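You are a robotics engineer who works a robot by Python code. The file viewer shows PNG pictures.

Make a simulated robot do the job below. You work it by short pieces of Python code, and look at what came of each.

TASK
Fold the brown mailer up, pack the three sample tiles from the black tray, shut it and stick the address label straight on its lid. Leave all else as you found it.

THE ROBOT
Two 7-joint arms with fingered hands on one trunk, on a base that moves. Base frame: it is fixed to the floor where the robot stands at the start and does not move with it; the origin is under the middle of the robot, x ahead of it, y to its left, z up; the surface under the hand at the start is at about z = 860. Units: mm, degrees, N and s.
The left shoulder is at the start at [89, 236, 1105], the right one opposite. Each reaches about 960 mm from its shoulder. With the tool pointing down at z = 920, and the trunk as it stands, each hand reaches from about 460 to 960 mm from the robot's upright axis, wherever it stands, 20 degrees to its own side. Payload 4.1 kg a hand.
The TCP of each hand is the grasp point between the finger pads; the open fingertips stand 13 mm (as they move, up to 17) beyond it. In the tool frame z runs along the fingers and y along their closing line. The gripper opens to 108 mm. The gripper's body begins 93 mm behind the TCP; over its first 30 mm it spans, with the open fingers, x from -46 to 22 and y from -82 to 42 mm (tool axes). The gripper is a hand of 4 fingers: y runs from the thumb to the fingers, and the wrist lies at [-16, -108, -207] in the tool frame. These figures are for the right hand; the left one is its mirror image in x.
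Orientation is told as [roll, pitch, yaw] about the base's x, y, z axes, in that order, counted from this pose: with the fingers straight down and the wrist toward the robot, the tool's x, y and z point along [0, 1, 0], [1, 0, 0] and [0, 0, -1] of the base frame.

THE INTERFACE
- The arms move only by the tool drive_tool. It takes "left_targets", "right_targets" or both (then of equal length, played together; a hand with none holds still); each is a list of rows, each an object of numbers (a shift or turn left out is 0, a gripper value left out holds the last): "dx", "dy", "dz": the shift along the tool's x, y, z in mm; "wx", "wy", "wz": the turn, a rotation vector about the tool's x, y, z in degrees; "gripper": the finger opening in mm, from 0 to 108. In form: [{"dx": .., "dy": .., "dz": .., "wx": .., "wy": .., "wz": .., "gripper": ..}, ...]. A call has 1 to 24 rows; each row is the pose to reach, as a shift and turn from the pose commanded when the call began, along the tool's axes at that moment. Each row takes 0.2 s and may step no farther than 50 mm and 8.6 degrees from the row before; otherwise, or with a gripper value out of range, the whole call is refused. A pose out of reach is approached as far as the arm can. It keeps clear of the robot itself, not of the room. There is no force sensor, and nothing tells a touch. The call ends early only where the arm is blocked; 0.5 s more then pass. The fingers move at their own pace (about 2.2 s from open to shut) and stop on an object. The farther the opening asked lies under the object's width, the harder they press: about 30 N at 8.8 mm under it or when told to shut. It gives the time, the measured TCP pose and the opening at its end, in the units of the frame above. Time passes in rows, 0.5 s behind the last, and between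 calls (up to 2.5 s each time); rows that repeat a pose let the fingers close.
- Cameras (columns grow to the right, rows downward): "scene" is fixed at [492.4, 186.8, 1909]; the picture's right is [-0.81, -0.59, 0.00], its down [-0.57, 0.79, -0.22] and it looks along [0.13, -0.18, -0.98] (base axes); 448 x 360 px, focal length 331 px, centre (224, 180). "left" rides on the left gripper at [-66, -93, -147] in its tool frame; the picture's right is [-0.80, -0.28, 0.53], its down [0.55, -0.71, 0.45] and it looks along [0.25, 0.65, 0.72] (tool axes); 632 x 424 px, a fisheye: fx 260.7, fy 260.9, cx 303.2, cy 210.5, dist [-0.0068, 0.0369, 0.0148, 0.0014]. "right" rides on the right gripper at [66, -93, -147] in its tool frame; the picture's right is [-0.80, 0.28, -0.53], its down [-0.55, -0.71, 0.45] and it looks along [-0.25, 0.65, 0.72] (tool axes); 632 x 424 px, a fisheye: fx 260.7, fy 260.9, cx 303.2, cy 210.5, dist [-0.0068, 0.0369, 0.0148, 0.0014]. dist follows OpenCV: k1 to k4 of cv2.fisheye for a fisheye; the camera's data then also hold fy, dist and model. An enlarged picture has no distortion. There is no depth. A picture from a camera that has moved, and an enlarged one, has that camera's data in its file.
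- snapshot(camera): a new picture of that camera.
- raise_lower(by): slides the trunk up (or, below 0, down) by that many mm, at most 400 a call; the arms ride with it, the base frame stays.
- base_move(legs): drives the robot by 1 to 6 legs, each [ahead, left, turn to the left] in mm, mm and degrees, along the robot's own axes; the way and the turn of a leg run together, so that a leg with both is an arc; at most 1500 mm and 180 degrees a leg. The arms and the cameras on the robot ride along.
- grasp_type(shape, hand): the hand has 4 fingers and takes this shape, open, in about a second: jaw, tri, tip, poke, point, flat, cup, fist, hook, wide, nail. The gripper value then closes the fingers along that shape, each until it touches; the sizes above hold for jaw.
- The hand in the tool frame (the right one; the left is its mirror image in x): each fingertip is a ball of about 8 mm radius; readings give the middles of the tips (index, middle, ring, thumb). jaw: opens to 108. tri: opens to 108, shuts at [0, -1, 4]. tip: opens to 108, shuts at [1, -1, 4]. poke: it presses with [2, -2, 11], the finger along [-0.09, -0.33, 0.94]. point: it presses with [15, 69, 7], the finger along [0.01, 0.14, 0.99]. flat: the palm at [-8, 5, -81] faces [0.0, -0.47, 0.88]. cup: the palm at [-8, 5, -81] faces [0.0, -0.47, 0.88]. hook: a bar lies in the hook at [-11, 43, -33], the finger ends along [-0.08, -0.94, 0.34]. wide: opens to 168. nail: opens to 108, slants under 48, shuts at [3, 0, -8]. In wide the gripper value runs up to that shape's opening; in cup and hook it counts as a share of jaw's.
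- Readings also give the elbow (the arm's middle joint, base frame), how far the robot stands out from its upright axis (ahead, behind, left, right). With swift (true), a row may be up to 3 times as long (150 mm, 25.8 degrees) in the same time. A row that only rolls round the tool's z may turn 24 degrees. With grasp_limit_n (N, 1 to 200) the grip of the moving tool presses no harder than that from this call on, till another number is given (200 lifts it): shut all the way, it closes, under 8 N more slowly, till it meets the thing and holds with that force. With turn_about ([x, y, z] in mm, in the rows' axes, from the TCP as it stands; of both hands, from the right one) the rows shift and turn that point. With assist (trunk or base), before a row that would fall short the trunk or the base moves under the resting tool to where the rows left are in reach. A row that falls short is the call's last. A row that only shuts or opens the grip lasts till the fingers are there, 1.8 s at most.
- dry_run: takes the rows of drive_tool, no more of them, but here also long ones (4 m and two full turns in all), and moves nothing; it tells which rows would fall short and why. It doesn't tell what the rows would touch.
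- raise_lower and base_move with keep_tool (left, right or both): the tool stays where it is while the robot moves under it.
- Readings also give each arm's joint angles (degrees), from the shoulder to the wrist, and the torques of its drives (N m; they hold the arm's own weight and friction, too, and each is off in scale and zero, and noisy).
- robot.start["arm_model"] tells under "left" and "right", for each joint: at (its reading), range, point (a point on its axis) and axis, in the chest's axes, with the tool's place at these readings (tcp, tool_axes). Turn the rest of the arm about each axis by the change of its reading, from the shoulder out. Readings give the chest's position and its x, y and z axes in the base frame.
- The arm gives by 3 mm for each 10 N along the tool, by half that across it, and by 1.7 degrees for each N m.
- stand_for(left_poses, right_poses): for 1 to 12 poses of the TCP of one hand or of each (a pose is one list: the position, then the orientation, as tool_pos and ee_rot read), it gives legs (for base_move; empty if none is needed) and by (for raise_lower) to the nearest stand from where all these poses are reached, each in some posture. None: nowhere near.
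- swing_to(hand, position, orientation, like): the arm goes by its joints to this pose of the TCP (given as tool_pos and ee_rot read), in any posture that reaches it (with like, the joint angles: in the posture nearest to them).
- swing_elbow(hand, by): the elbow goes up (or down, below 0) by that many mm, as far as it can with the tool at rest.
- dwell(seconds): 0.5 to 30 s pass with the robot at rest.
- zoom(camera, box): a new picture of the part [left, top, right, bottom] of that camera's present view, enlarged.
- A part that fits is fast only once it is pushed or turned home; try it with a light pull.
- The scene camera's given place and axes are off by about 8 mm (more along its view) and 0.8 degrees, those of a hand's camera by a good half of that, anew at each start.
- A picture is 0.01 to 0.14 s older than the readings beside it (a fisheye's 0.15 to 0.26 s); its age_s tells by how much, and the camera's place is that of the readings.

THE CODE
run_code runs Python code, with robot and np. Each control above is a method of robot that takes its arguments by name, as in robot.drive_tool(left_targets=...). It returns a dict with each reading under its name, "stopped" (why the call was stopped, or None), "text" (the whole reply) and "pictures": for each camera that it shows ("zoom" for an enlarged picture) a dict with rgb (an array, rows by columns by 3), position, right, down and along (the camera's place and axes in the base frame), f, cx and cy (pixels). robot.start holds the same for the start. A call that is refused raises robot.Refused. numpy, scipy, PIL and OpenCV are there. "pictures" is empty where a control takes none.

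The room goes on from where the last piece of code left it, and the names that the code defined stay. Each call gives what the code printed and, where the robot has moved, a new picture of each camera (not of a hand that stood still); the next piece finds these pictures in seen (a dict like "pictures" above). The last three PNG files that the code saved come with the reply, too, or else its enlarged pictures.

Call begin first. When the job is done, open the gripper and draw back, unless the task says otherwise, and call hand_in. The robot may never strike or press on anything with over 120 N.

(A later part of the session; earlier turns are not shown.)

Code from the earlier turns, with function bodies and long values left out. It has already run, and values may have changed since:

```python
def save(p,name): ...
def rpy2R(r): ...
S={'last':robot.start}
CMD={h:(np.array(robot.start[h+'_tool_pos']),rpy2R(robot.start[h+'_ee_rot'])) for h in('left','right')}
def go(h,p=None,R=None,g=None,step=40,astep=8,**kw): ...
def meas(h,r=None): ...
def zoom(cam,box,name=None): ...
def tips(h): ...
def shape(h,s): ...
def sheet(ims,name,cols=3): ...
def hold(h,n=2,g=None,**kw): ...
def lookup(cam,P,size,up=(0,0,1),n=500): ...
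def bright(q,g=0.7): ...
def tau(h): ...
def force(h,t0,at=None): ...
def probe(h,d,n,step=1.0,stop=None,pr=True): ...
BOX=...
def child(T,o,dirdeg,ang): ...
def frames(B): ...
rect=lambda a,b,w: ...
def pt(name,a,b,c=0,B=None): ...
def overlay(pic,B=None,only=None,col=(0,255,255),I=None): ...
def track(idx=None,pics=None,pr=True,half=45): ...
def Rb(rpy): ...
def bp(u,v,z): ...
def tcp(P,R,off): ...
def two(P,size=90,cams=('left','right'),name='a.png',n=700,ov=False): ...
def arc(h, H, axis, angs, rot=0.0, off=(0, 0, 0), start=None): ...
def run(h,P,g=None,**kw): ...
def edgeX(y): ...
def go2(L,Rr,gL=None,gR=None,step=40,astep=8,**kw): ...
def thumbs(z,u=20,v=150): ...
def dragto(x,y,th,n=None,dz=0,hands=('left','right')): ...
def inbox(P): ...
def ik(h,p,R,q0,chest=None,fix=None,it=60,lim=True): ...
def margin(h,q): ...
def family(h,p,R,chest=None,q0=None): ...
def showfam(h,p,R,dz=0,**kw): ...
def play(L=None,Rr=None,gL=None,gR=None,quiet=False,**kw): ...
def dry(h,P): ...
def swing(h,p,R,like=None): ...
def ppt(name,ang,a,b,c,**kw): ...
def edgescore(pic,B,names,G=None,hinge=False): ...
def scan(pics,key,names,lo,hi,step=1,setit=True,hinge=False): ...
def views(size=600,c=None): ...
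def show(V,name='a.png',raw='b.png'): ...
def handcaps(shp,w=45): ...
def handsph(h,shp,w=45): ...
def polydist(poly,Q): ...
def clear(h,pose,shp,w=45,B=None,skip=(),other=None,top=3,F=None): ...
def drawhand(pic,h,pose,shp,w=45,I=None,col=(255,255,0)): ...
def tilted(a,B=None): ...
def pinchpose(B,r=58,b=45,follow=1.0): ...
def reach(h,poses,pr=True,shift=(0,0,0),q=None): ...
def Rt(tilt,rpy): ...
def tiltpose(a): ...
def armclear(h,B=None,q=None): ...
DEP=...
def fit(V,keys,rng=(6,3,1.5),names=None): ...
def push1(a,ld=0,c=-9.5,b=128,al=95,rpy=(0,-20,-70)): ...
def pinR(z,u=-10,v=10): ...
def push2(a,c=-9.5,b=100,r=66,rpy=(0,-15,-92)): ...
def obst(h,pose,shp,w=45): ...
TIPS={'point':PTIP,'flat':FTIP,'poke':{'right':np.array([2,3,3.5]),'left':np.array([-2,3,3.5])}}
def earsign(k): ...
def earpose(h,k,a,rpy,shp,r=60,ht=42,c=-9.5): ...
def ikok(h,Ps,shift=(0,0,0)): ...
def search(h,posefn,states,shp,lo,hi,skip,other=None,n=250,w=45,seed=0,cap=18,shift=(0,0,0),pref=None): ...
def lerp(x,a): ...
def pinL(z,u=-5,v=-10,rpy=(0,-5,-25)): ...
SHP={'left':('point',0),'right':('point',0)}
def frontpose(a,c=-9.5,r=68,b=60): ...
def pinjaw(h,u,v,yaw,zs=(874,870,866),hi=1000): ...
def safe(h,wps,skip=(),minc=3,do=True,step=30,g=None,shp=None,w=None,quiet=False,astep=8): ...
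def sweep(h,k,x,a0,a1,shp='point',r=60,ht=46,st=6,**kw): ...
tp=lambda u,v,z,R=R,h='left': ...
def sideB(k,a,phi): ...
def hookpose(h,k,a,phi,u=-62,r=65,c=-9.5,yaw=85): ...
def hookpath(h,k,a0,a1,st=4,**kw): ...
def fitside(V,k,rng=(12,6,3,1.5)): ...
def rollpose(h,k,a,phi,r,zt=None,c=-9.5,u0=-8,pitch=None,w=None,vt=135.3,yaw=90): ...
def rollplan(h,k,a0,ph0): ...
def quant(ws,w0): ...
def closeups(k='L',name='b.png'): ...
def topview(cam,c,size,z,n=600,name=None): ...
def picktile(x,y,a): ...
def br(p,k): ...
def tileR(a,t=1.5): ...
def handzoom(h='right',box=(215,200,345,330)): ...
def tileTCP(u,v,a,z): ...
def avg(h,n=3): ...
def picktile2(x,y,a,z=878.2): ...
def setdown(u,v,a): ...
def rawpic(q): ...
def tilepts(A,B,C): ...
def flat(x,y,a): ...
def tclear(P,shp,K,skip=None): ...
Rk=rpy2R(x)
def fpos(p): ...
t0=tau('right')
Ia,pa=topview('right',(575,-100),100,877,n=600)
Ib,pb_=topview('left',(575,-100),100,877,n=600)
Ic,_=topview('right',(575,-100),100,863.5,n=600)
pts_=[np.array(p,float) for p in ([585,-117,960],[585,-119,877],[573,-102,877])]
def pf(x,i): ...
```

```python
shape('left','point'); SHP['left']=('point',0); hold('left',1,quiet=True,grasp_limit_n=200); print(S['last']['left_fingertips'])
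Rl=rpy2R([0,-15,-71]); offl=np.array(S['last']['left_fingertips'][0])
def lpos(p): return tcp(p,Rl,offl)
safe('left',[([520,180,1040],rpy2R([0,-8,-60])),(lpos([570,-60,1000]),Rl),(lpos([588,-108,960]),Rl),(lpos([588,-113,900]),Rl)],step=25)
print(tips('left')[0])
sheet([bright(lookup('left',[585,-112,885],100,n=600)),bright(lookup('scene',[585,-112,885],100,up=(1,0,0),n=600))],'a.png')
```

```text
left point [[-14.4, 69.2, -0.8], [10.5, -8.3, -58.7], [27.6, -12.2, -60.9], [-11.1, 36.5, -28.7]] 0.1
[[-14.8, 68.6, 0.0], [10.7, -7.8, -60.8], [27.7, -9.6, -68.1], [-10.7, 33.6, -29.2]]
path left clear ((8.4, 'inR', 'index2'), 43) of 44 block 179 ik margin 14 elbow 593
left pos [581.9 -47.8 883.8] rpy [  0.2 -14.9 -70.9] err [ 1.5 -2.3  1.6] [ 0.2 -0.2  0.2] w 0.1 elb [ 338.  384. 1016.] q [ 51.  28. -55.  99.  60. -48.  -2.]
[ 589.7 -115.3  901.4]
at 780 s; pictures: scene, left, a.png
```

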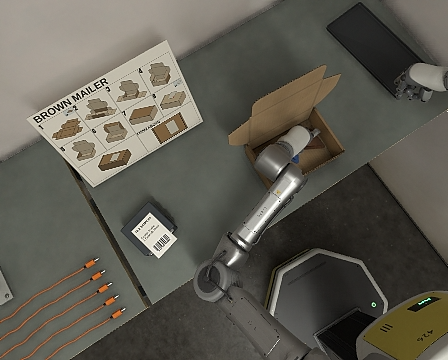

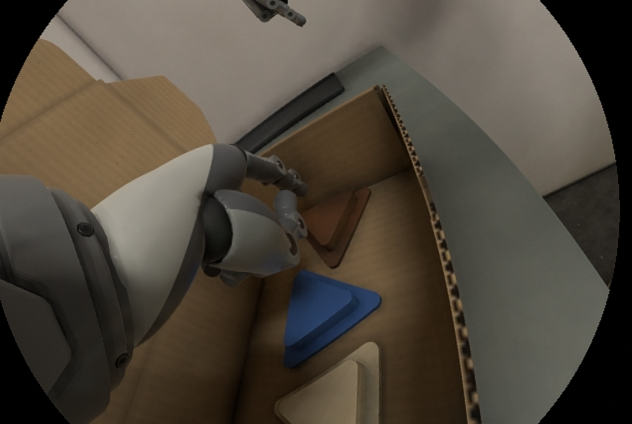

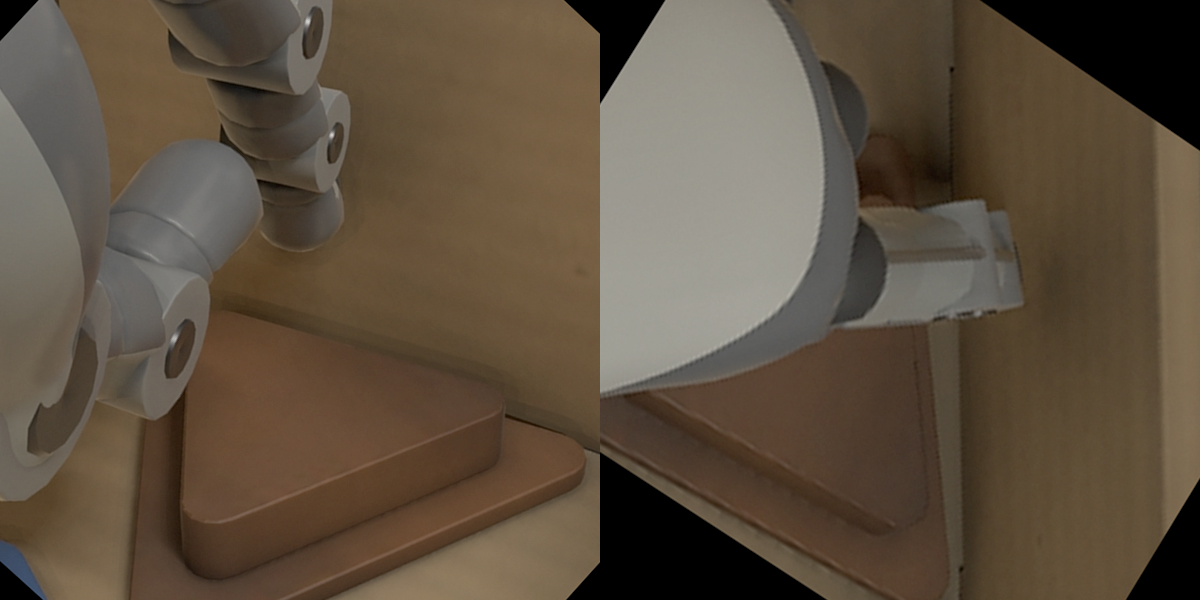

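```python
t0=tau('left')
def mv(h,d,step=2,pr=True):
    go(h,CMD[h][0]+np.array(d,float),step=step,quiet=True)
    if pr: print('tip',tips(h)[0],'F',force(h,t0),S['last'][h+'_fingertips'][0])
mv('left',[-4,-3,-8]); mv('left',[0,0,-6]); mv('left',[0,0,-3]); ims=[bright(lookup('left',[580,-100,885],130,n=500))]
mv('left',[-1,2,-3]); mv('left',[-2,4,-2]); ims.append(bright(lookup('left',[580,-100,885],130,n=500)))
sheet(ims,'a.png')
```

```text
tip [ 583.2 -115.5  892.6] F [-1.   1.9  0.6] [-14.8, 68.6, 0.0]
tip [ 583.9 -115.7  886.2] F [-2.1  2.8  2.1] [-14.8, 68.6, 0.0]
tip [ 585.  -115.   883.7] F [-1.8  2.3  3.3] [-15.4, 68.5, 0.1]
tip [ 583.7 -115.2  883.9] F [-0.7  1.3  4. ] [-15.2, 70.5, -1.3]
tip [ 582.8 -110.9  884. ] F [-0.4 -0.2  7.5] [-14.7, 69.3, -1.1]
at 786 s; pictures: scene, left, a.png
```

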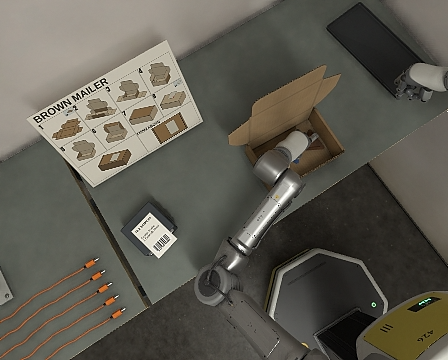

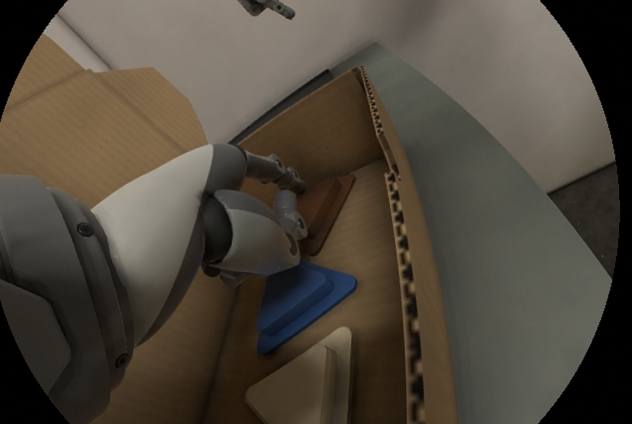

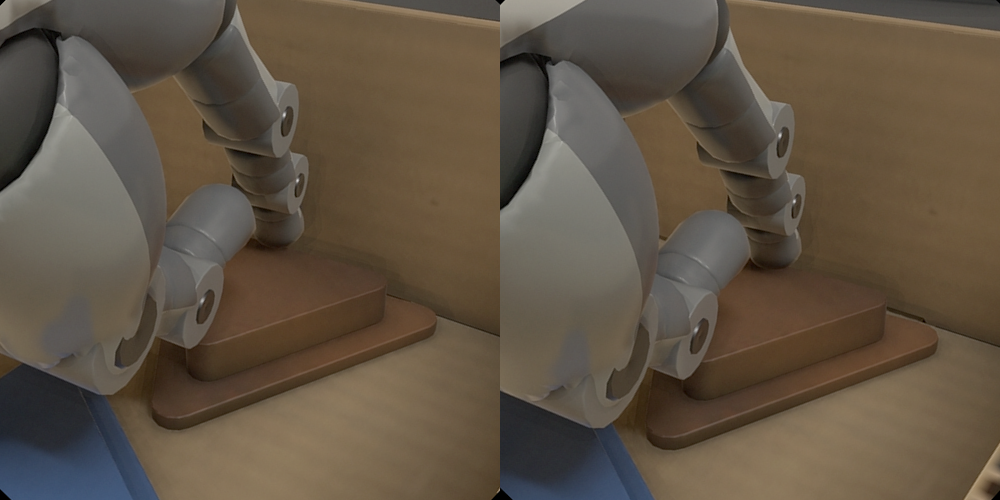

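```python
ims=[]
for i in range(2):
    mv('left',[-1.5,4,0.5]); I,_=topview('left',(570,-90),110,867,n=550); ims.append(I)
sheet(ims,'a.png')
```

```text
tip [ 579.4 -104.8  884.1] F [ 0.5 -2.   6.9] [-15.0, 67.5, -0.9]
tip [ 576.9 -102.5  883.4] F [ 1.6 -2.8  6.1] [-15.6, 67.9, 0.2]
at 788 s; pictures: scene, left, a.png
```

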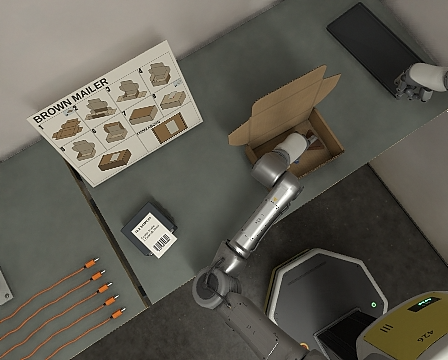

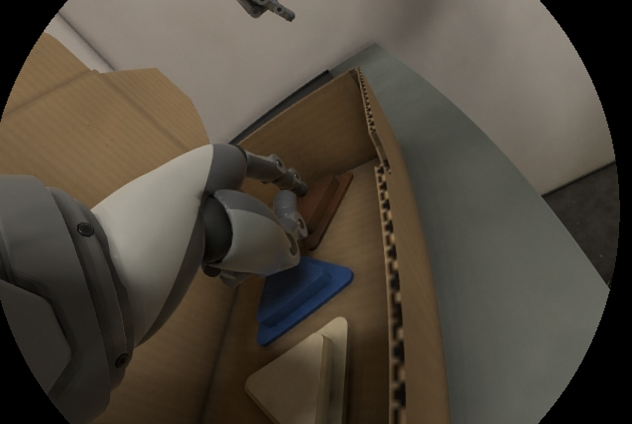

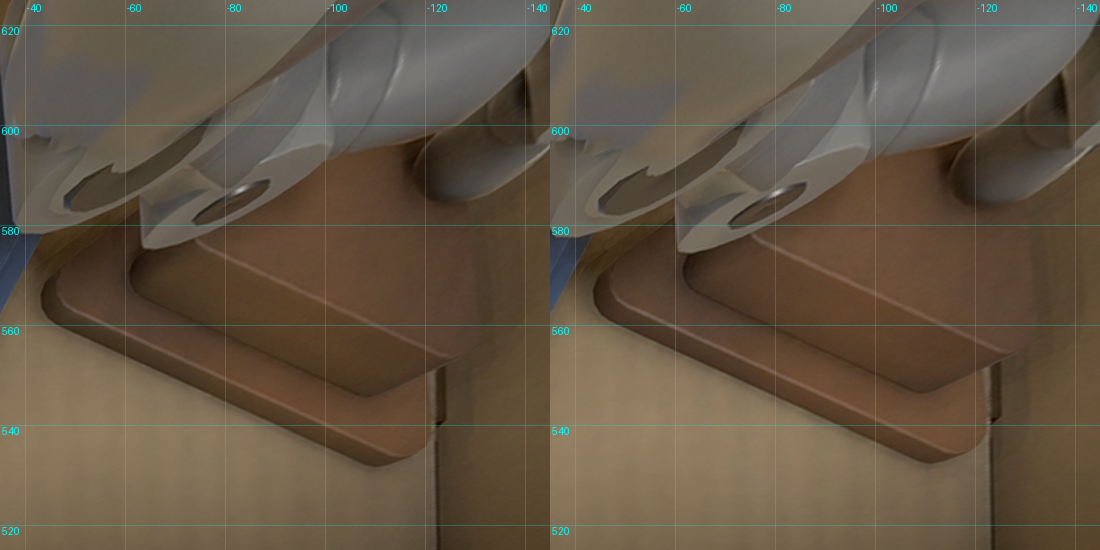

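```python
mv('left',[0,0,14],step=4); 
go('left',lpos([592,-117.5,892]),step=5,quiet=True); print(tips('left')[0],force('left',t0))
for i in range(4): mv('left',[0,0,-3.5])
sheet([bright(lookup('left',[580,-100,885],130,n=600))],'a.png')
```

```text
tip [576.7 -99.1 893. ] F [-1.1  1.3  1.4] [-14.5, 65.5, -0.1]
[ 591.3 -115.5  892.2] [-2.8  3.   2.3]
tip [ 591.1 -114.3  888.6] F [-2.3  3.4  1.9] [-15.6, 66.8, 0.5]
tip [ 592.  -114.7  885.5] F [-2.1  3.7  2. ] [-15.6, 66.8, 0.5]
tip [ 590.1 -116.7  880.9] F [-1.7  0.9  1.3] [-15.6, 66.8, 0.5]
tip [ 590.4 -114.9  877.3] F [-0.5  1.8  0.1] [-15.6, 66.8, 0.5]
at 793 s; pictures: scene, left, a.png
```

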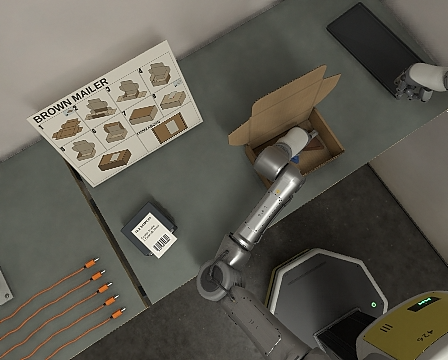

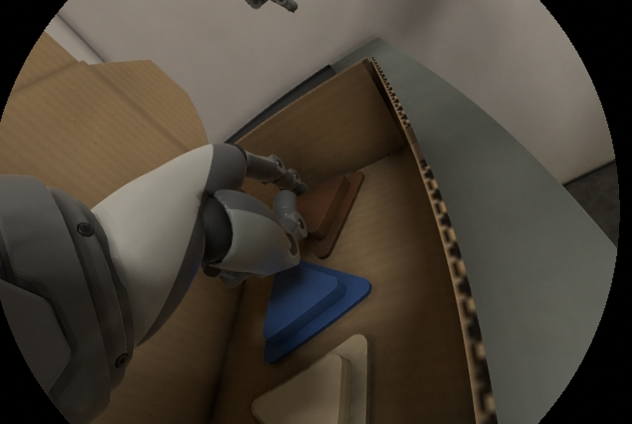

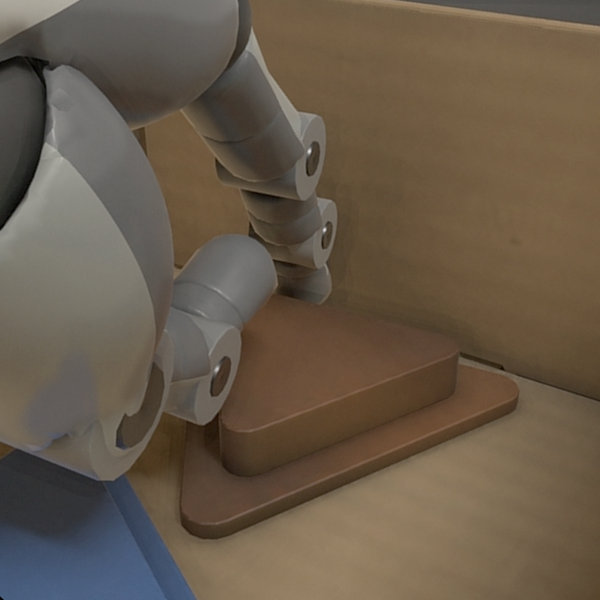

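```python
ims=[]
for d in ([-6,4,0],[-12,1,0],[-5,7,0]):
    mv('left',d); I,_=topview('left',(565,-80),130,867,n=520); ims.append(I)
sheet(ims,'a.png')
```

```text
tip [ 585.4 -111.7  877.4] F [-0.6  1.   1.1] [-15.6, 66.8, 0.5]
tip [ 573.9 -111.9  877.9] F [-1.   1.2  2. ] [-15.6, 66.8, 0.5]
tip [ 567.1 -103.3  877.2] F [-0.7  1.9  1.9] [-15.6, 66.8, 0.5]
at 797 s; pictures: scene, left, a.png
```

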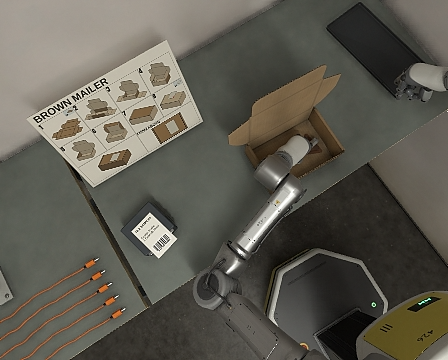

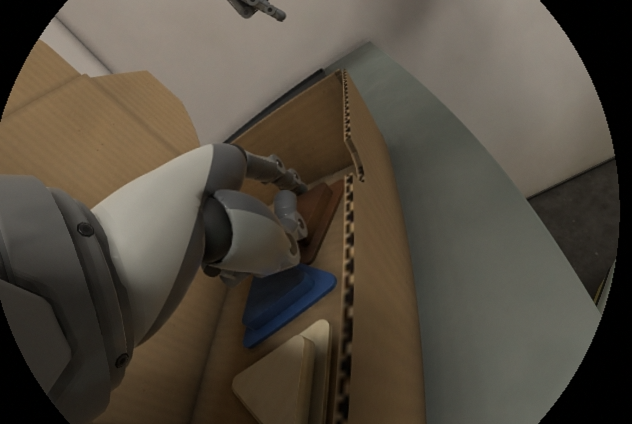

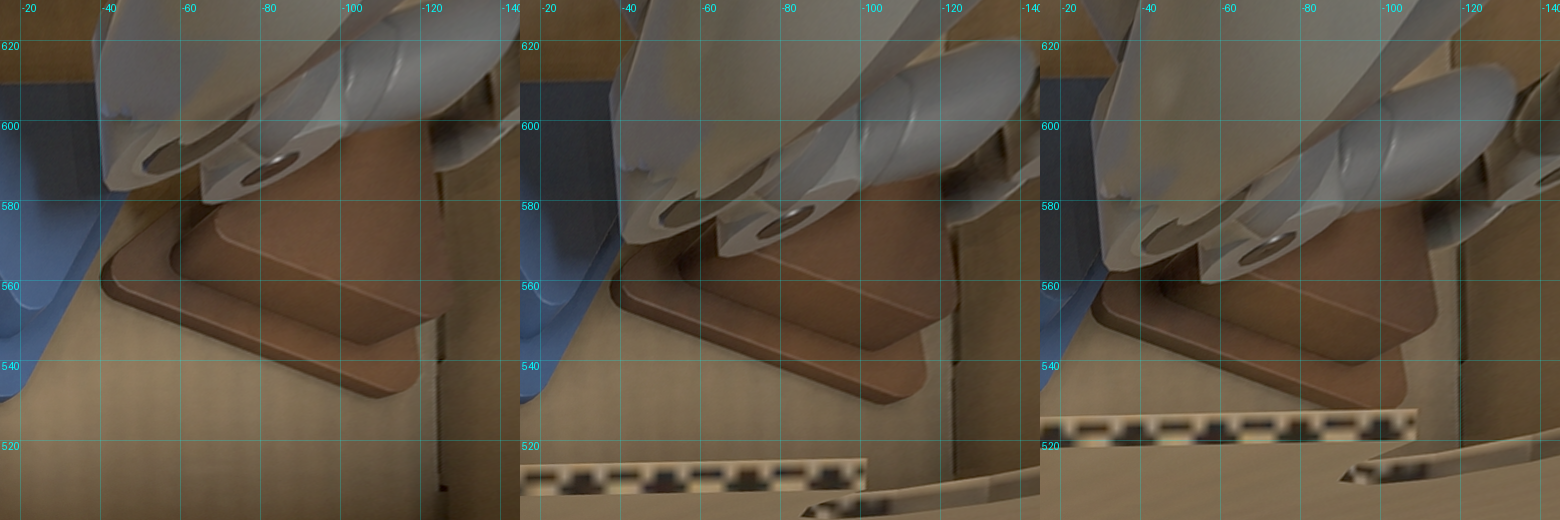

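```python
mv('left',[0,-3,8],step=4); 
safe('left',[(lpos([567,-100,930]),Rl),(lpos([560,-60,1010]),Rl),([520,200,1060],rpy2R([0,-8,-60]))],step=30)
I,_=topview('scene',(567,-12),330,867,n=660)
z=zoom('scene',[70,60,205,180])
sheet([I],'a.png'); save(z,'b.png')
```

```text
tip [ 567.2 -106.   885.6] F [0.7 0.6 0.5] [-15.6, 66.8, 0.5]
path left clear ((16.3, 'inR', 'index2'), 1) of 35 block 227 ik margin 18 elbow 575
left pos [ 519.5  200.4 1059. ] rpy [  0.   -7.9 -60.3] err [-0.5  0.4 -1. ] [ 0.1  0.  -0.3] w 103.3 elb [ 250.  576. 1147.] q [ 50.  64. -35. 127.  83. -63.   7.]
at 801 s; pictures: scene, left, a.png, b.png
```

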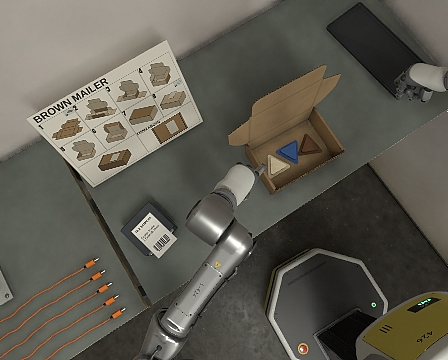

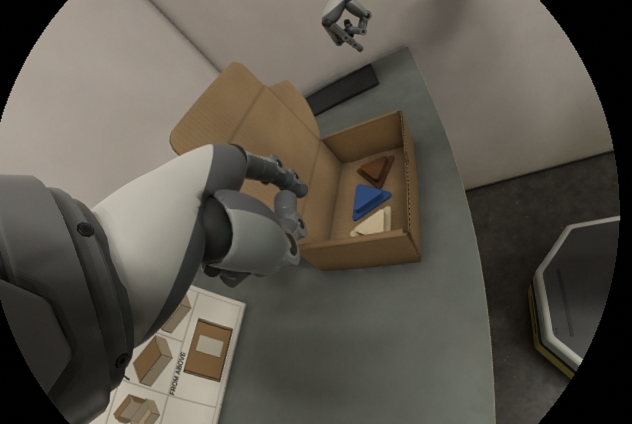

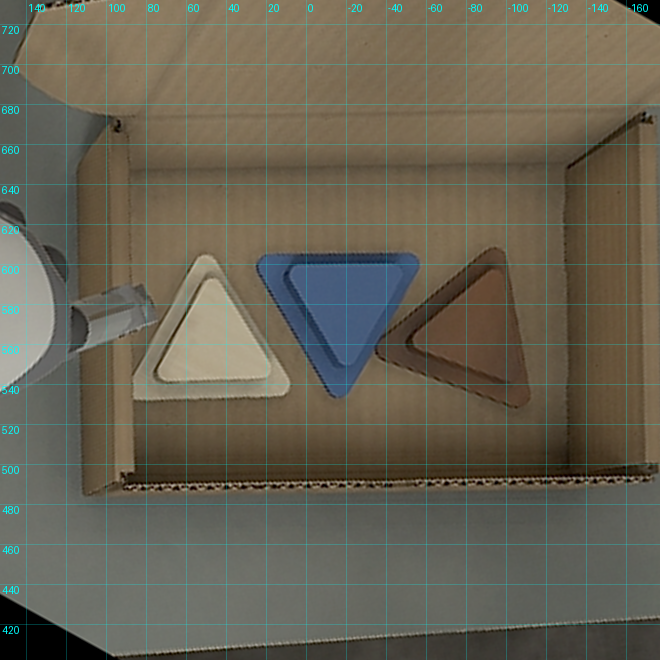

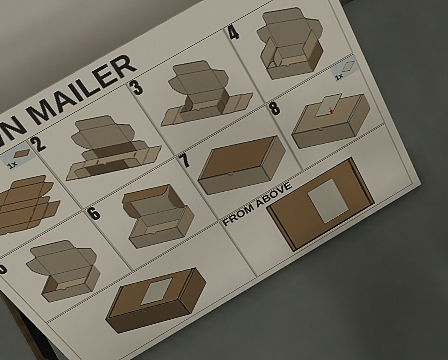

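```python
V=views(600); fit(V,['x','y','th','back','lid','tuck','front','dustL','dustR'],rng=(4,2))
sheet([overlay(v) for v in V],'a.png',cols=3)
sheet([bright(zoom('scene',[92,112,142,152])),bright(zoom('scene',[124,98,164,130])),bright(zoom('scene',[146,108,196,148]))],'b.png')
print(DEP)
```

```text
{'x': 570.1, 'y': -12.1, 'th': 1.6, 'back': 86.2, 'lid': -0.5, 'tuck': 0.0, 'front': 87.2, 'dustL': 0.2, 'dustR': 4.0}
{'x': None, 'y': None, 'th': None, 'z': None, 'pitch': None, 'roll': None, 'front': ['front', 'eFL', 'eFR'], 'back': ['back', 'lid', 'tuck', 'dustL', 'dustR', 'eBL', 'eBR'], 'lid': ['lid', 'tuck', 'dustL', 'dustR'], 'tuck': ['tuck'], 'sideL': ['sideL', 'inL'], 'sideR': ['sideR', 'inR'], 'spL': ['inL'], 'spR': ['inR']}
at 802 s; pictures: scene, a.png, b.png
```

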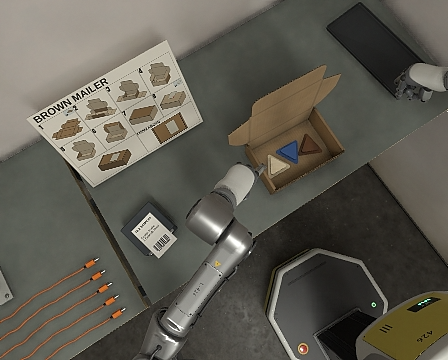

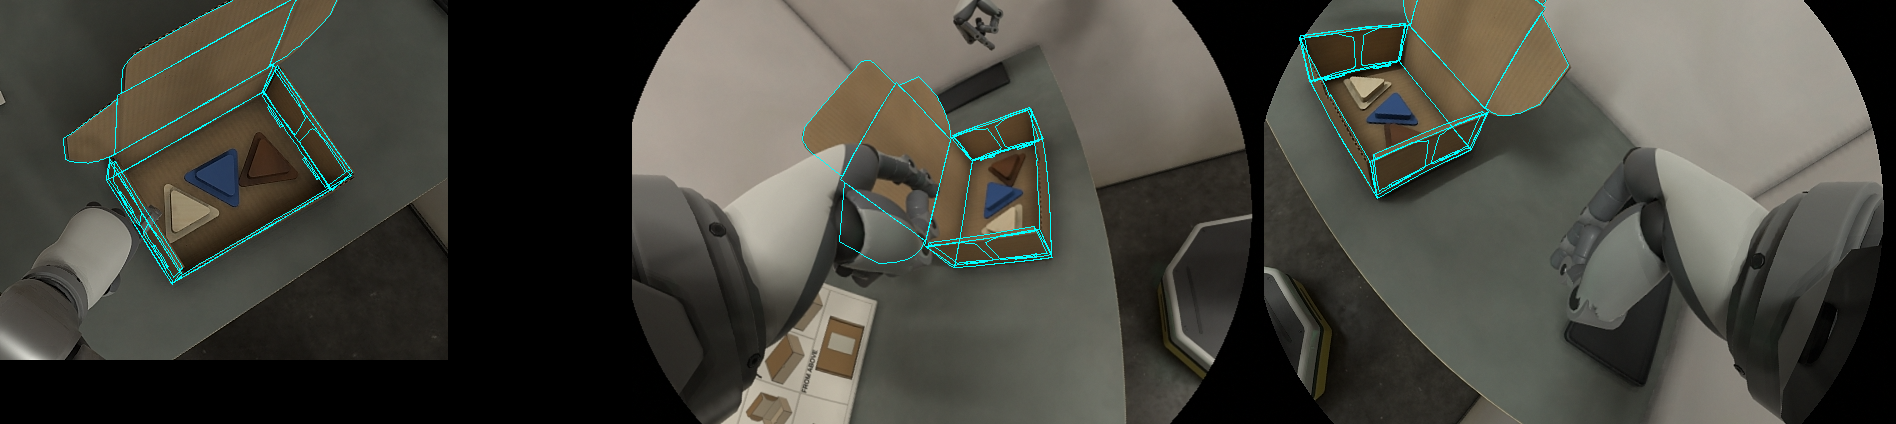

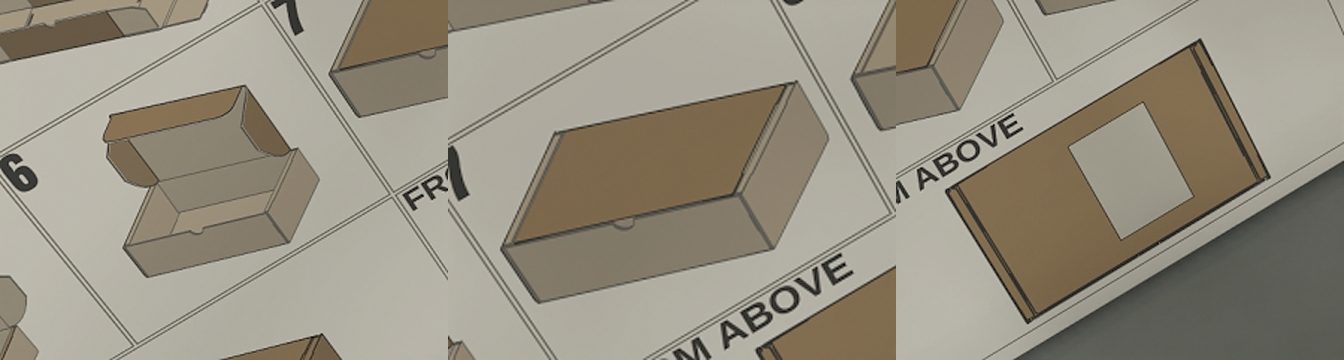

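```python
BOX.update(dustL=0,dustR=0)
print(frames(BOX)['tuck'].round(2))
Lhold=(bp(0,122.5,914),Rb([0,0,-90]))
def tuckpose(psi,lid,lead=0,a=50,v=-30,yaw=0):
    B=BOX|dict(tuck=psi,lid=lid); d=BOX['back']-90+lid+psi
    return (pt('tuck',a,v,0,B),Rb([0,-(d+lead),0])),B
seq=[(0,-0.5,10),(10,-4,10),(25,-8,8),(40,-11,5),(60,-12,0),(80,-12,-4),(100,-12,-8)]
for sh in ((0,0,0),(0,0,100),(0,0,200)):
    print(sh); reach('right',[(tuckpose(*seq[0])[0][0]+[0,0,45],tuckpose(*seq[0])[0][1])]+[tuckpose(*s)[0] for s in seq],shift=sh); reach('left',[Lhold],shift=sh)
for s in seq:
    P,B=tuckpose(*s); print(s,P[0],clear('right',P,'jaw',2,B=B,skip=(('tuck','index2'),('tuck','middle2'),('tuck','ring2'),('tuck','thumb2')),other=(Lhold,'jaw',8)))
print(clear('left',Lhold,'jaw',40,top=5))
```

```text
[[   0.1   -0.    -1.   669. ]
 [   0.     1.    -0.    -9.4]
 [   1.     0.     0.1 1099.4]
 [   0.     0.     0.     1. ]]
(0, 0, 0)
    right ok [ 79.  37. -46.  99.  49. -98.  63.] margin 17 j6 elb [ 402. -317. 1215.]
    right ok [ 75.  37. -48. 102.  45. -96.  65.] margin 19 j6 elb [ 398. -324. 1187.]
    right ok [ 73.  38. -50. 105.  38. -93.  67.] margin 22 j6 elb [ 393. -334. 1176.]
    right ok [ 70.  39. -53. 109.  27. -89.  70.] margin 26 j6 elb [ 385. -346. 1158.]
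    right ok [ 66.  40. -56. 113.  15. -86.  74.] margin 29 j6 elb [ 375. -357. 1136.]
    right ok [ 60.  41. -60. 116.  -6. -82.  80.] margin 28 j4 elb [ 357. -371. 1100.]
    right ok [ 54.  40. -65. 112. -32. -76.  89.] margin 32 j4 elb [ 334. -378. 1059.]
    right ok [ 49.  38. -68. 103. -57. -73. 103.] margin 41 j4 elb [ 317. -377. 1028.]
    left ok [ 57.  43. -51. 100.  89. -68. -30.] margin 44 j4 elb [ 337.  461. 1091.]
(0, 0, 100)
    right ok [ 69.  36. -49. 103.  39. -93.  65.] margin 22 j6 elb [ 390. -326. 1244.]
    right ok [ 65.  35. -51. 103.  36. -90.  66.] margin 25 j6 elb [ 381. -330. 1218.]
    right ok [ 63.  36. -53. 105.  28. -87.  68.] margin 28 j6 elb [ 374. -338. 1207.]
    right ok [ 60.  37. -56. 108.  16. -83.  72.] margin 32 j6 elb [ 363. -349. 1188.]
    right ok [ 56.  37. -59. 110.   3. -80.  76.] margin 34 j4 elb [ 349. -357. 1166.]
    right ok [ 50.  37. -62. 109. -19. -75.  83.] margin 35 j4 elb [ 324. -367. 1130.]
    right ok [ 43.  36. -65. 103. -45. -69.  96.] margin 41 j4 elb [ 296. -369. 1094.]
    right ok [ 40.  33. -67.  91. -70. -69. 113.] margin 46 j6 elb [ 282. -360. 1072.]
    left ok [ 51.  38. -55.  93.  84. -62. -37.] margin 51 j4 elb [ 323.  446. 1145.]
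(0, 0, 200)
    right ok [ 59.  33. -52. 101.  29. -87.  65.] margin 28 j6 elb [ 367. -326. 1276.]
    right ok [ 56.  32. -54.  99.  26. -83.  65.] margin 32 j6 elb [ 356. -327. 1253.]
    right ok [ 54.  32. -56. 101.  18. -80.  68.] margin 35 j6 elb [ 347. -333. 1241.]
    right ok [ 50.  33. -58. 102.   5. -76.  72.] margin 39 j6 elb [ 332. -342. 1222.]
    right ok [ 46.  33. -60. 102.  -8. -71.  77.] margin 42 j4 elb [ 314. -347. 1201.]
    right ok [ 40.  32. -62.  99. -31. -65.  88.] margin 45 j4 elb [ 282. -352. 1167.]
    right ok [ 34.  30. -63.  90. -59. -61. 105.] margin 53 j2 elb [ 254. -348. 1140.]
    right ok [ 33.  27. -65.  76. -83. -67. 126.] margin 46 j7 elb [ 250. -331. 1128.]
    left ok [ 47.  33. -59.  82.  83. -55. -47.] margin 56 j2 elb [ 312.  418. 1205.]
(0, -0.5, 10) [ 673.5  -39.3 1149.2] [(7.6, 'tuck', 'ring1'), (36.8, 'lid', 'thumb2'), (73.1, 'dustR', 'ring2')]
(10, -4, 10) [ 677.5  -39.2 1148.3] [(7.6, 'tuck', 'ring1'), (36.8, 'lid', 'thumb2'), (73.2, 'dustR', 'ring2')]
(25, -8, 8) [ 678.9  -39.1 1145.1] [(8.1, 'tuck', 'ring1'), (37.1, 'lid', 'thumb2'), (72.8, 'dustR', 'ring2')]
(40, -11, 5) [ 677.2  -39.2 1139.8] [(8.8, 'tuck', 'ring1'), (37.7, 'lid', 'thumb2'), (72.0, 'dustR', 'ring2')]
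(60, -12, 0) [ 666.3  -39.5 1129.7] [(9.9, 'tuck', 'thumb1'), (37.6, 'lid', 'index2'), (70.5, 'dustR', 'ring2')]
(80, -12, -4) [ 656.1  -39.8 1115.6] [(8.9, 'tuck', 'thumb1'), (36.9, 'lid', 'index2'), (68.8, 'dustR', 'ring2')]
(100, -12, -8) [ 651.4  -39.9 1098.9] [(7.8, 'tuck', 'thumb1'), (36.3, 'lid', 'index2'), (64.0, 'front', 'wrist')]
[(15.3, 'sideL', 'thumb2'), (15.5, 'inL', 'ring2'), (18.6, 'eBL', 'thumb2'), (19.2, 'eFL', 'index2'), (24.8, 'spL', 'thumb1')]
at 802 s; pictures: none, as the robot has not moved
```

```python
shape('left','jaw'); hold('left',2,40,quiet=True); SHP['left']=('jaw',40)
shape('right','jaw'); hold('right',2,44,quiet=True); SHP['right']=('jaw',44)
safe('left',[(Lhold[0]+[0,0,90],Lhold[1]),Lhold],step=25)
P0,_=tuckpose(*seq[0]); up=-P0[1][:,2]
safe('right',[([560,-250,1150],rpy2R([0,-5,10])),([620,-150,1225],P0[1]),(P0[0]+up*60,P0[1]),P0],step=30)
sheet([bright(lookup('left',Lhold[0],150,n=500)),bright(lookup('right',P0[0],150,n=500))],'a.png')
```

```text
left jaw [[-9.3, 61.9, 4.4], [10.1, 54.6, 4.3], [28.0, 56.7, 0.6], [7.1, -55.0, 2.8]] 100.4
right jaw [[8.0, 55.3, 5.5], [-9.8, 59.6, 3.8], [-28.2, 51.6, 1.2], [-6.5, -58.2, 3.0]] 103.5
path left clear ((15.3, 'sideL', 'thumb2'), 17) of 21 block 196 ik margin 22 elbow 556
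left pos [566.4 112.2 913.7] rpy [  0.    0.1 -88.6] err [-0.3  1.9 -0.3] [ 0.1  0.  -0.2] w 40.3 elb [ 332.  464. 1084.] q [ 56.  43. -49. 102.  88. -69. -29.]
path right clear ((16.4, 'tuck', 'ring2'), 46) of 49 block 467 ik margin 15 elbow 554
right pos [ 672.8  -38.9 1147.8] rpy [-0.1 -5.7  1.7] err [-0.7  0.4 -1.4] [-0.1 -0.   0.1] w 44.0 elb [ 397. -329. 1197.] q [ 75.  39. -50. 103.  46. -95.  66.]
at 815 s; pictures: scene, right, left, a.png
```

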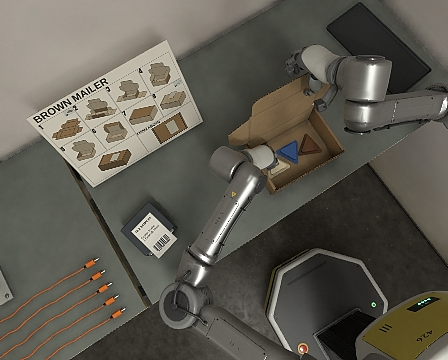

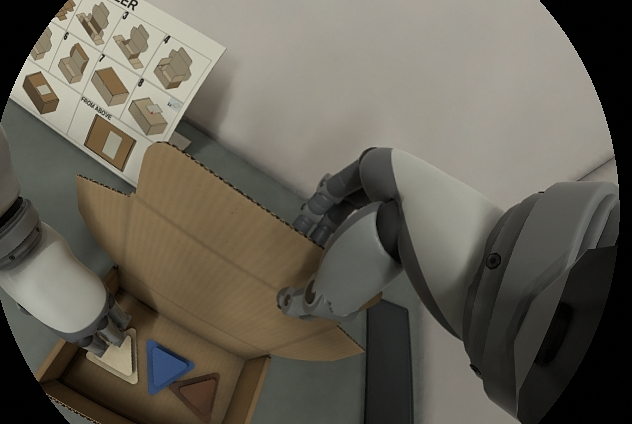

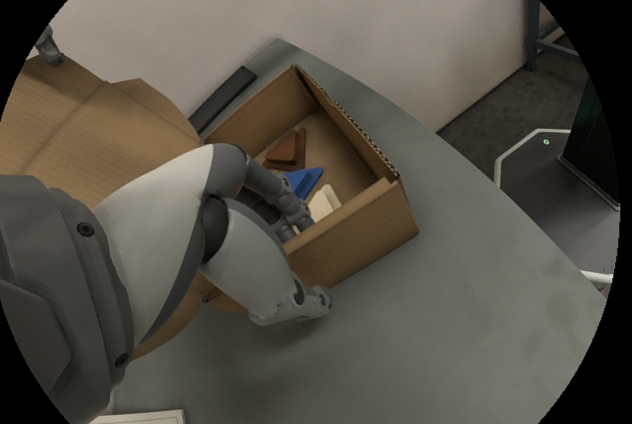

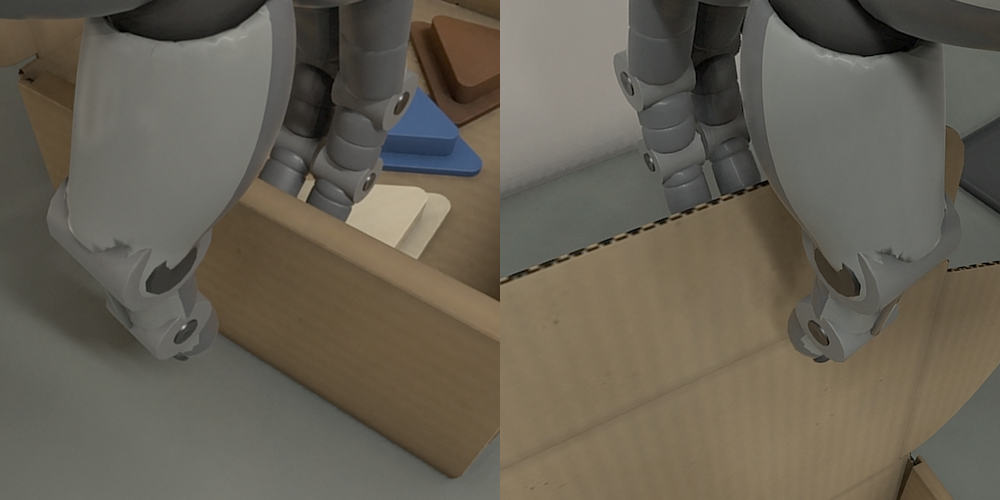

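```python
hold('left',6,0,grasp_limit_n=18); SHP['left']=('jaw',8)
hold('right',6,0,grasp_limit_n=20); SHP['right']=('jaw',2)
tR=tau('right')
sq=np.array(seq,float)
def tp(psi): return tuckpose(psi,np.interp(psi,sq[:,0],sq[:,1]),np.interp(psi,sq[:,0],sq[:,2]))
run('right',[tp(p)[0] for p in np.arange(5,61,5)]); print(force('right',tR),S['last']['right_fingertips'])
BOX.update(tuck=60,lid=-12)
V=views(650,pt('lid',80,0)); fit(V,['back','lid','tuck'],rng=(6,3,1.5))
sheet([overlay(v) for v in V],'a.png',cols=3)
```

```text
left pos [565.5 111.4 913.7] rpy [  0.1  -0.1 -88.8] err [-1.2  1.1 -0.3] [-0.1 -0.1 -0.4] w 5.4 elb [ 335.  463. 1089.] q [ 56.  42. -50. 102.  88. -69. -29.]
right pos [ 671.9  -40.  1148. ] rpy [-0.  -5.7  1.9] err [-1.6 -0.7 -1.2] [ 0.  -0.   0.3] w 0.3 elb [ 395. -330. 1193.] q [ 75.  39. -49. 104.  46. -95.  66.]
right pos [ 662.6  -39.7 1136.9] rpy [ -0.5 -44.8   2.4] err [-3.6 -0.2  7.2] [-0.3 -0.6  0.4] w 1.6 elb [ 355. -376. 1108.] q [ 61.  42. -61. 117.  -6. -82.  80.]
[ 5.4  1.4 18.6] [[9.7, 6.8, 3.8], [-11.0, 6.3, 4.8], [-27.9, 9.1, 2.0], [1.2, -5.3, 1.4]]
{'back': 88.4, 'lid': -9.8, 'tuck': 50.6}
at 827 s; pictures: scene, right, left, a.png
```

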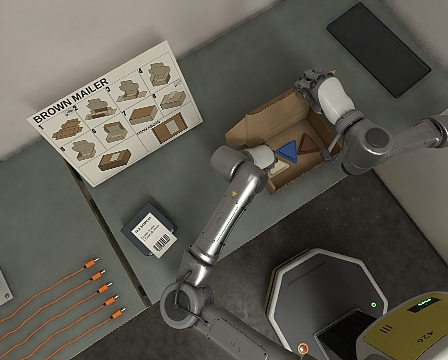

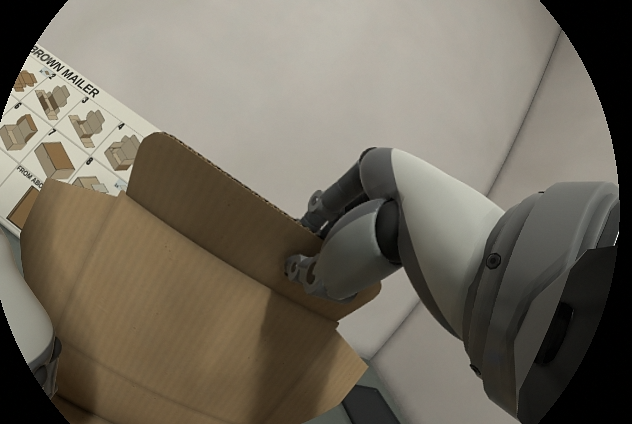

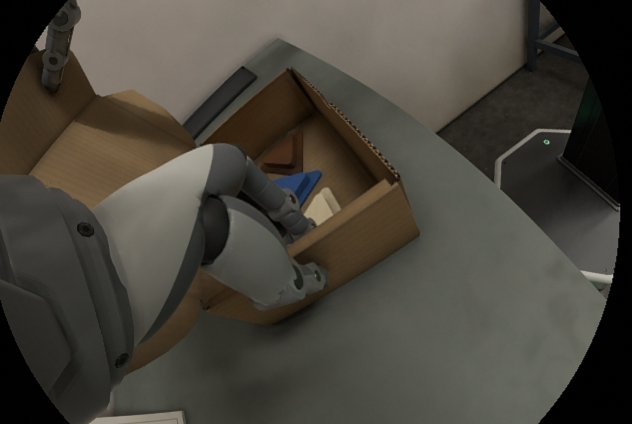

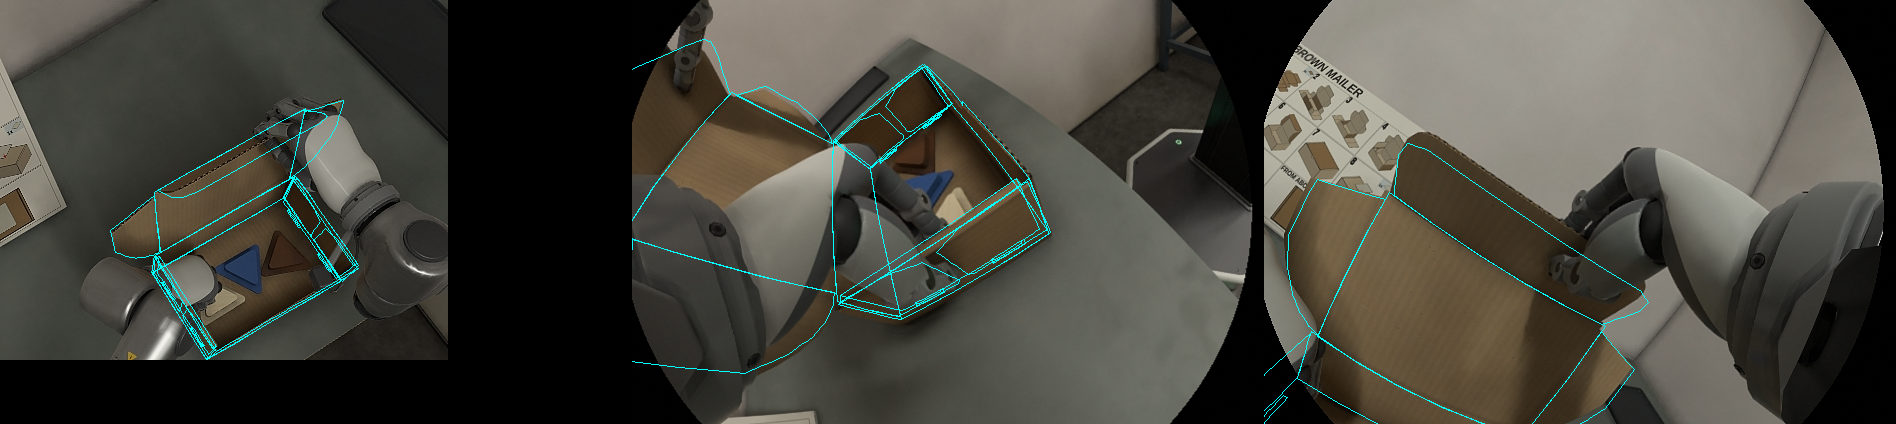

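```python
fit(V,['tuck','lid','tuck','back'],rng=(12,4,2))
def inpanel(name,P,B=None):
    F=frames(B or BOX)[name]; return (np.atleast_2d(P)-F[:3,3])@F[:3,:3]
print(inpanel('tuck',tips('right')),inpanel('tuck',meas('right')[0]))
sheet([overlay(v) for v in V],'a.png',cols=3)
```

```text
{'tuck': 39.8, 'lid': -9.8, 'back': 88.4}
[[ 44.5 -20.3  -6.2]
 [ 43.4 -41.   -6.2]
 [ 46.9 -57.9  -8.3]
 [ 43.4 -29.    6. ]] [[ 46.3 -30.1   1.3]]
at 827 s; pictures: a.png
```

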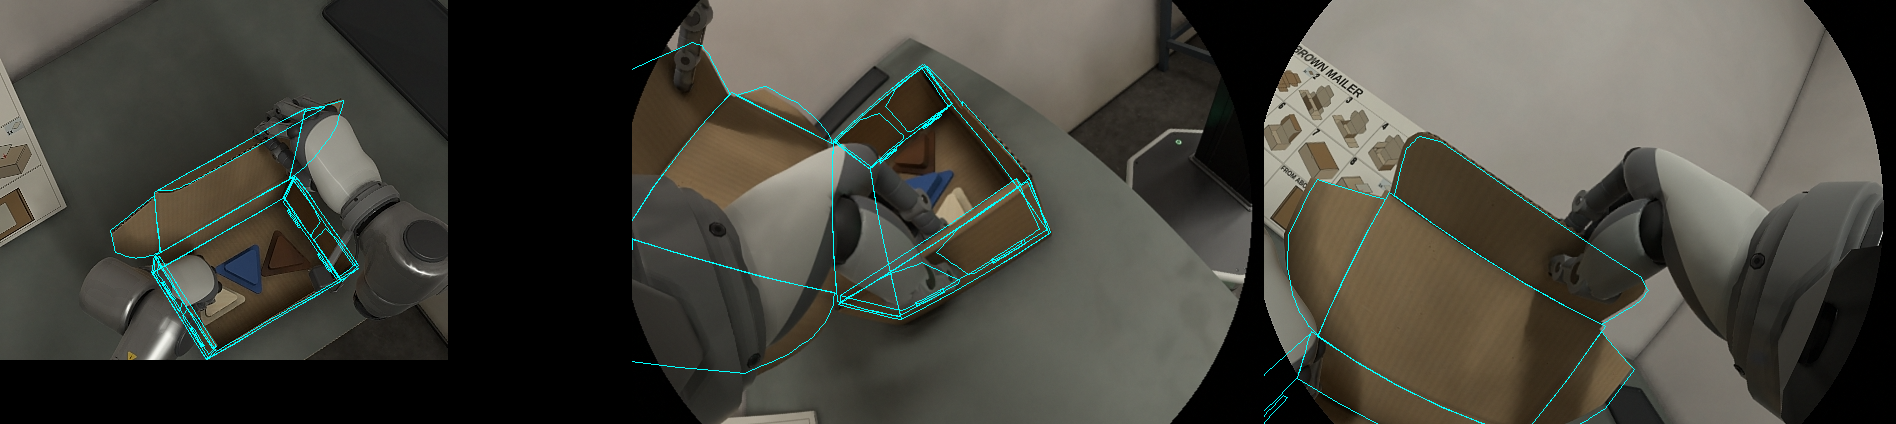

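```python
BOX['back']=86.2
def tp(psi): return tuckpose(psi,np.interp(psi,sq[:,0],sq[:,1]),np.interp(psi,sq[:,0],sq[:,2]),a=np.interp(psi,[60,80],[50,47]))
for ps in ((65,70),(75,80)):
    run('right',[tp(p)[0] for p in ps]); print(force('right',tR),S['last']['right_fingertips'])
Bs=BOX|dict(back=88.4,lid=-12,tuck=70); B0=dict(BOX); BOX.update(Bs)
V=views(650,pt('lid',80,0)); fit(V,['tuck','lid','tuck','back'],rng=(10,4,2)); print(inpanel('tuck',tips('right')))
sheet([overlay(v) for v in V],'a.png',cols=3)
```

```text
right pos [ 658.4  -39.2 1128.3] rpy [  0.1 -52.7   1.8] err [-3.4  0.4  6.1] [ 0.1 -0.5  0.3] w 2.0 elb [ 345. -380. 1090.] q [ 58.  42. -64. 116. -19. -80.  85.]
[ 9.9  2.8 13.6] [[9.7, 6.8, 3.8], [-11.0, 6.3, 4.8], [-27.9, 7.9, 2.7], [2.0, -6.0, 1.5]]
right pos [ 656.   -41.  1118.8] rpy [ -0.9 -60.8   2.7] err [-2.8 -1.3  4.5] [-0.4 -0.6  0.3] w 1.4 elb [ 339. -384. 1066.] q [ 54.  41. -66. 113. -32. -77.  90.]
[10.1  3.  11.9] [[9.7, 6.8, 3.8], [-11.0, 6.3, 4.8], [-27.9, 7.9, 2.7], [2.0, -6.0, 1.5]]
{'tuck': 73.4, 'lid': -13.4, 'back': 88.4}
[[ 43.3 -21.5  -6.5]
 [ 42.3 -42.2  -6.3]
 [ 44.5 -59.1  -7.9]
 [ 45.1 -29.3   6.3]]
at 829 s; pictures: scene, right, a.png
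```

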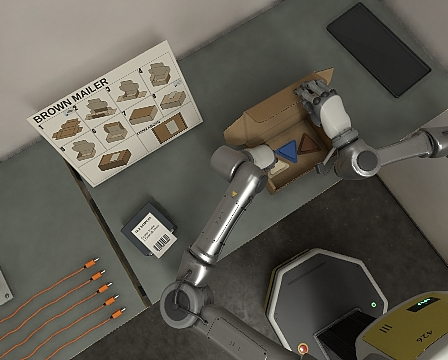

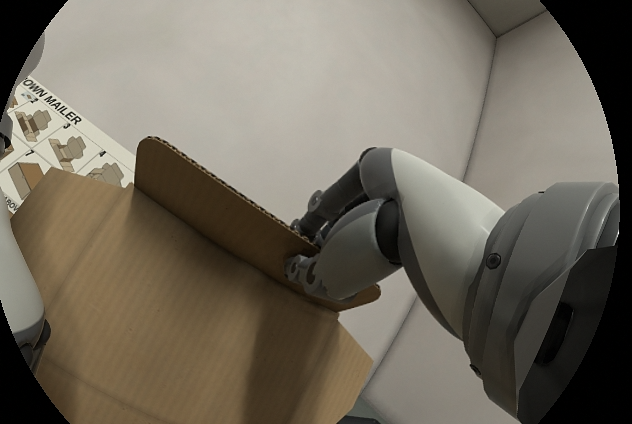

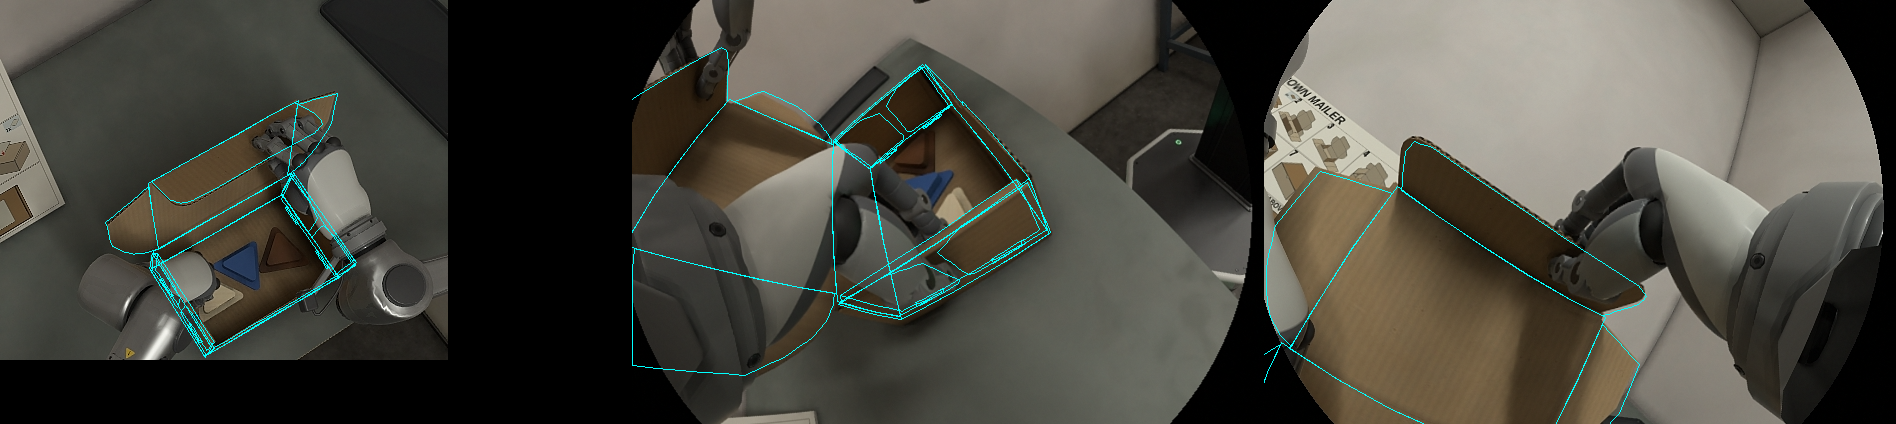

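```python
BOX['back']=86.2
run('right',[tp(p)[0] for p in (85,90,95,100)]); print(force('right',tR))
BOX.update(back=88.4,lid=-13,tuck=94)
V=views(650,pt('lid',80,0)); fit(V,['tuck','lid','tuck'],rng=(8,3,1.5)); print(inpanel('tuck',tips('right')))
sheet([overlay(v) for v in V],'a.png',cols=3)
BOX['back']=86.2
run('right',[tuckpose(p,l,ld,a=47)[0] for p,l,ld in ((92,-10,-8),(84,-8,-6),(76,-5,-4),(68,-3,-2),(62,-1,0))]); print(force('right',tR))
hold('right',3,44); SHP['right']=('jaw',44)
go('right',CMD['right'][0]-CMD['right'][1][:,2]*60,step=15)
BOX.update(lid=-1,tuck=60)
V=views(650,pt('lid',80,0)); fit(V,['tuck','lid','back','tuck'],rng=(10,4,1.5))
sheet([overlay(v) for v in V],'b.png',cols=3)
```

```text
right pos [ 651.2  -39.8 1101.6] rpy [ -0.4 -76.6   2.2] err [-3.1 -0.   3. ] [-0.1 -0.4  0.2] w 0.5 elb [ 319. -381. 1036.] q [ 50.  40. -69. 104. -57. -74. 104.]
[ 8.8  2.5 11.6]
{'tuck': 97.4, 'lid': -14.5}
[[ 44.  -20.2  -7. ]
 [ 43.  -40.9  -6.5]
 [ 45.6 -57.3  -6.8]
 [ 47.6 -28.    6.5]]
right pos [ 629.   -40.6 1124.6] rpy [ -0.7 -57.5   2.4] err [-2.6 -0.1 -0.1] [-0.4 -0.3  0.2] w 1.0 elb [ 335. -383. 1062.] q [ 54.  42. -65. 120. -27. -82.  85.]
[11.3  2.8  3.1]
right pos [ 628.9  -40.3 1124.6] rpy [ -0.3 -57.4   2. ] err [-2.7  0.2 -0.1] [-0.2 -0.2  0.1] w 43.0 elb [ 331. -381. 1067.] q [ 54.  41. -65. 120. -27. -82.  85.]
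right pos [ 580.5  -41.9 1156. ] rpy [ -0.2 -57.4   2. ] err [-0.7 -0.1 -1.2] [-0.1 -0.2  0.2] w 43.0 elb [ 339. -379. 1067.] q [ 55.  41. -64. 130. -26. -91.  80.]
{'tuck': 61.1, 'lid': -2.4, 'back': 86.2}
at 837 s; pictures: scene, right, a.png, b.png
```

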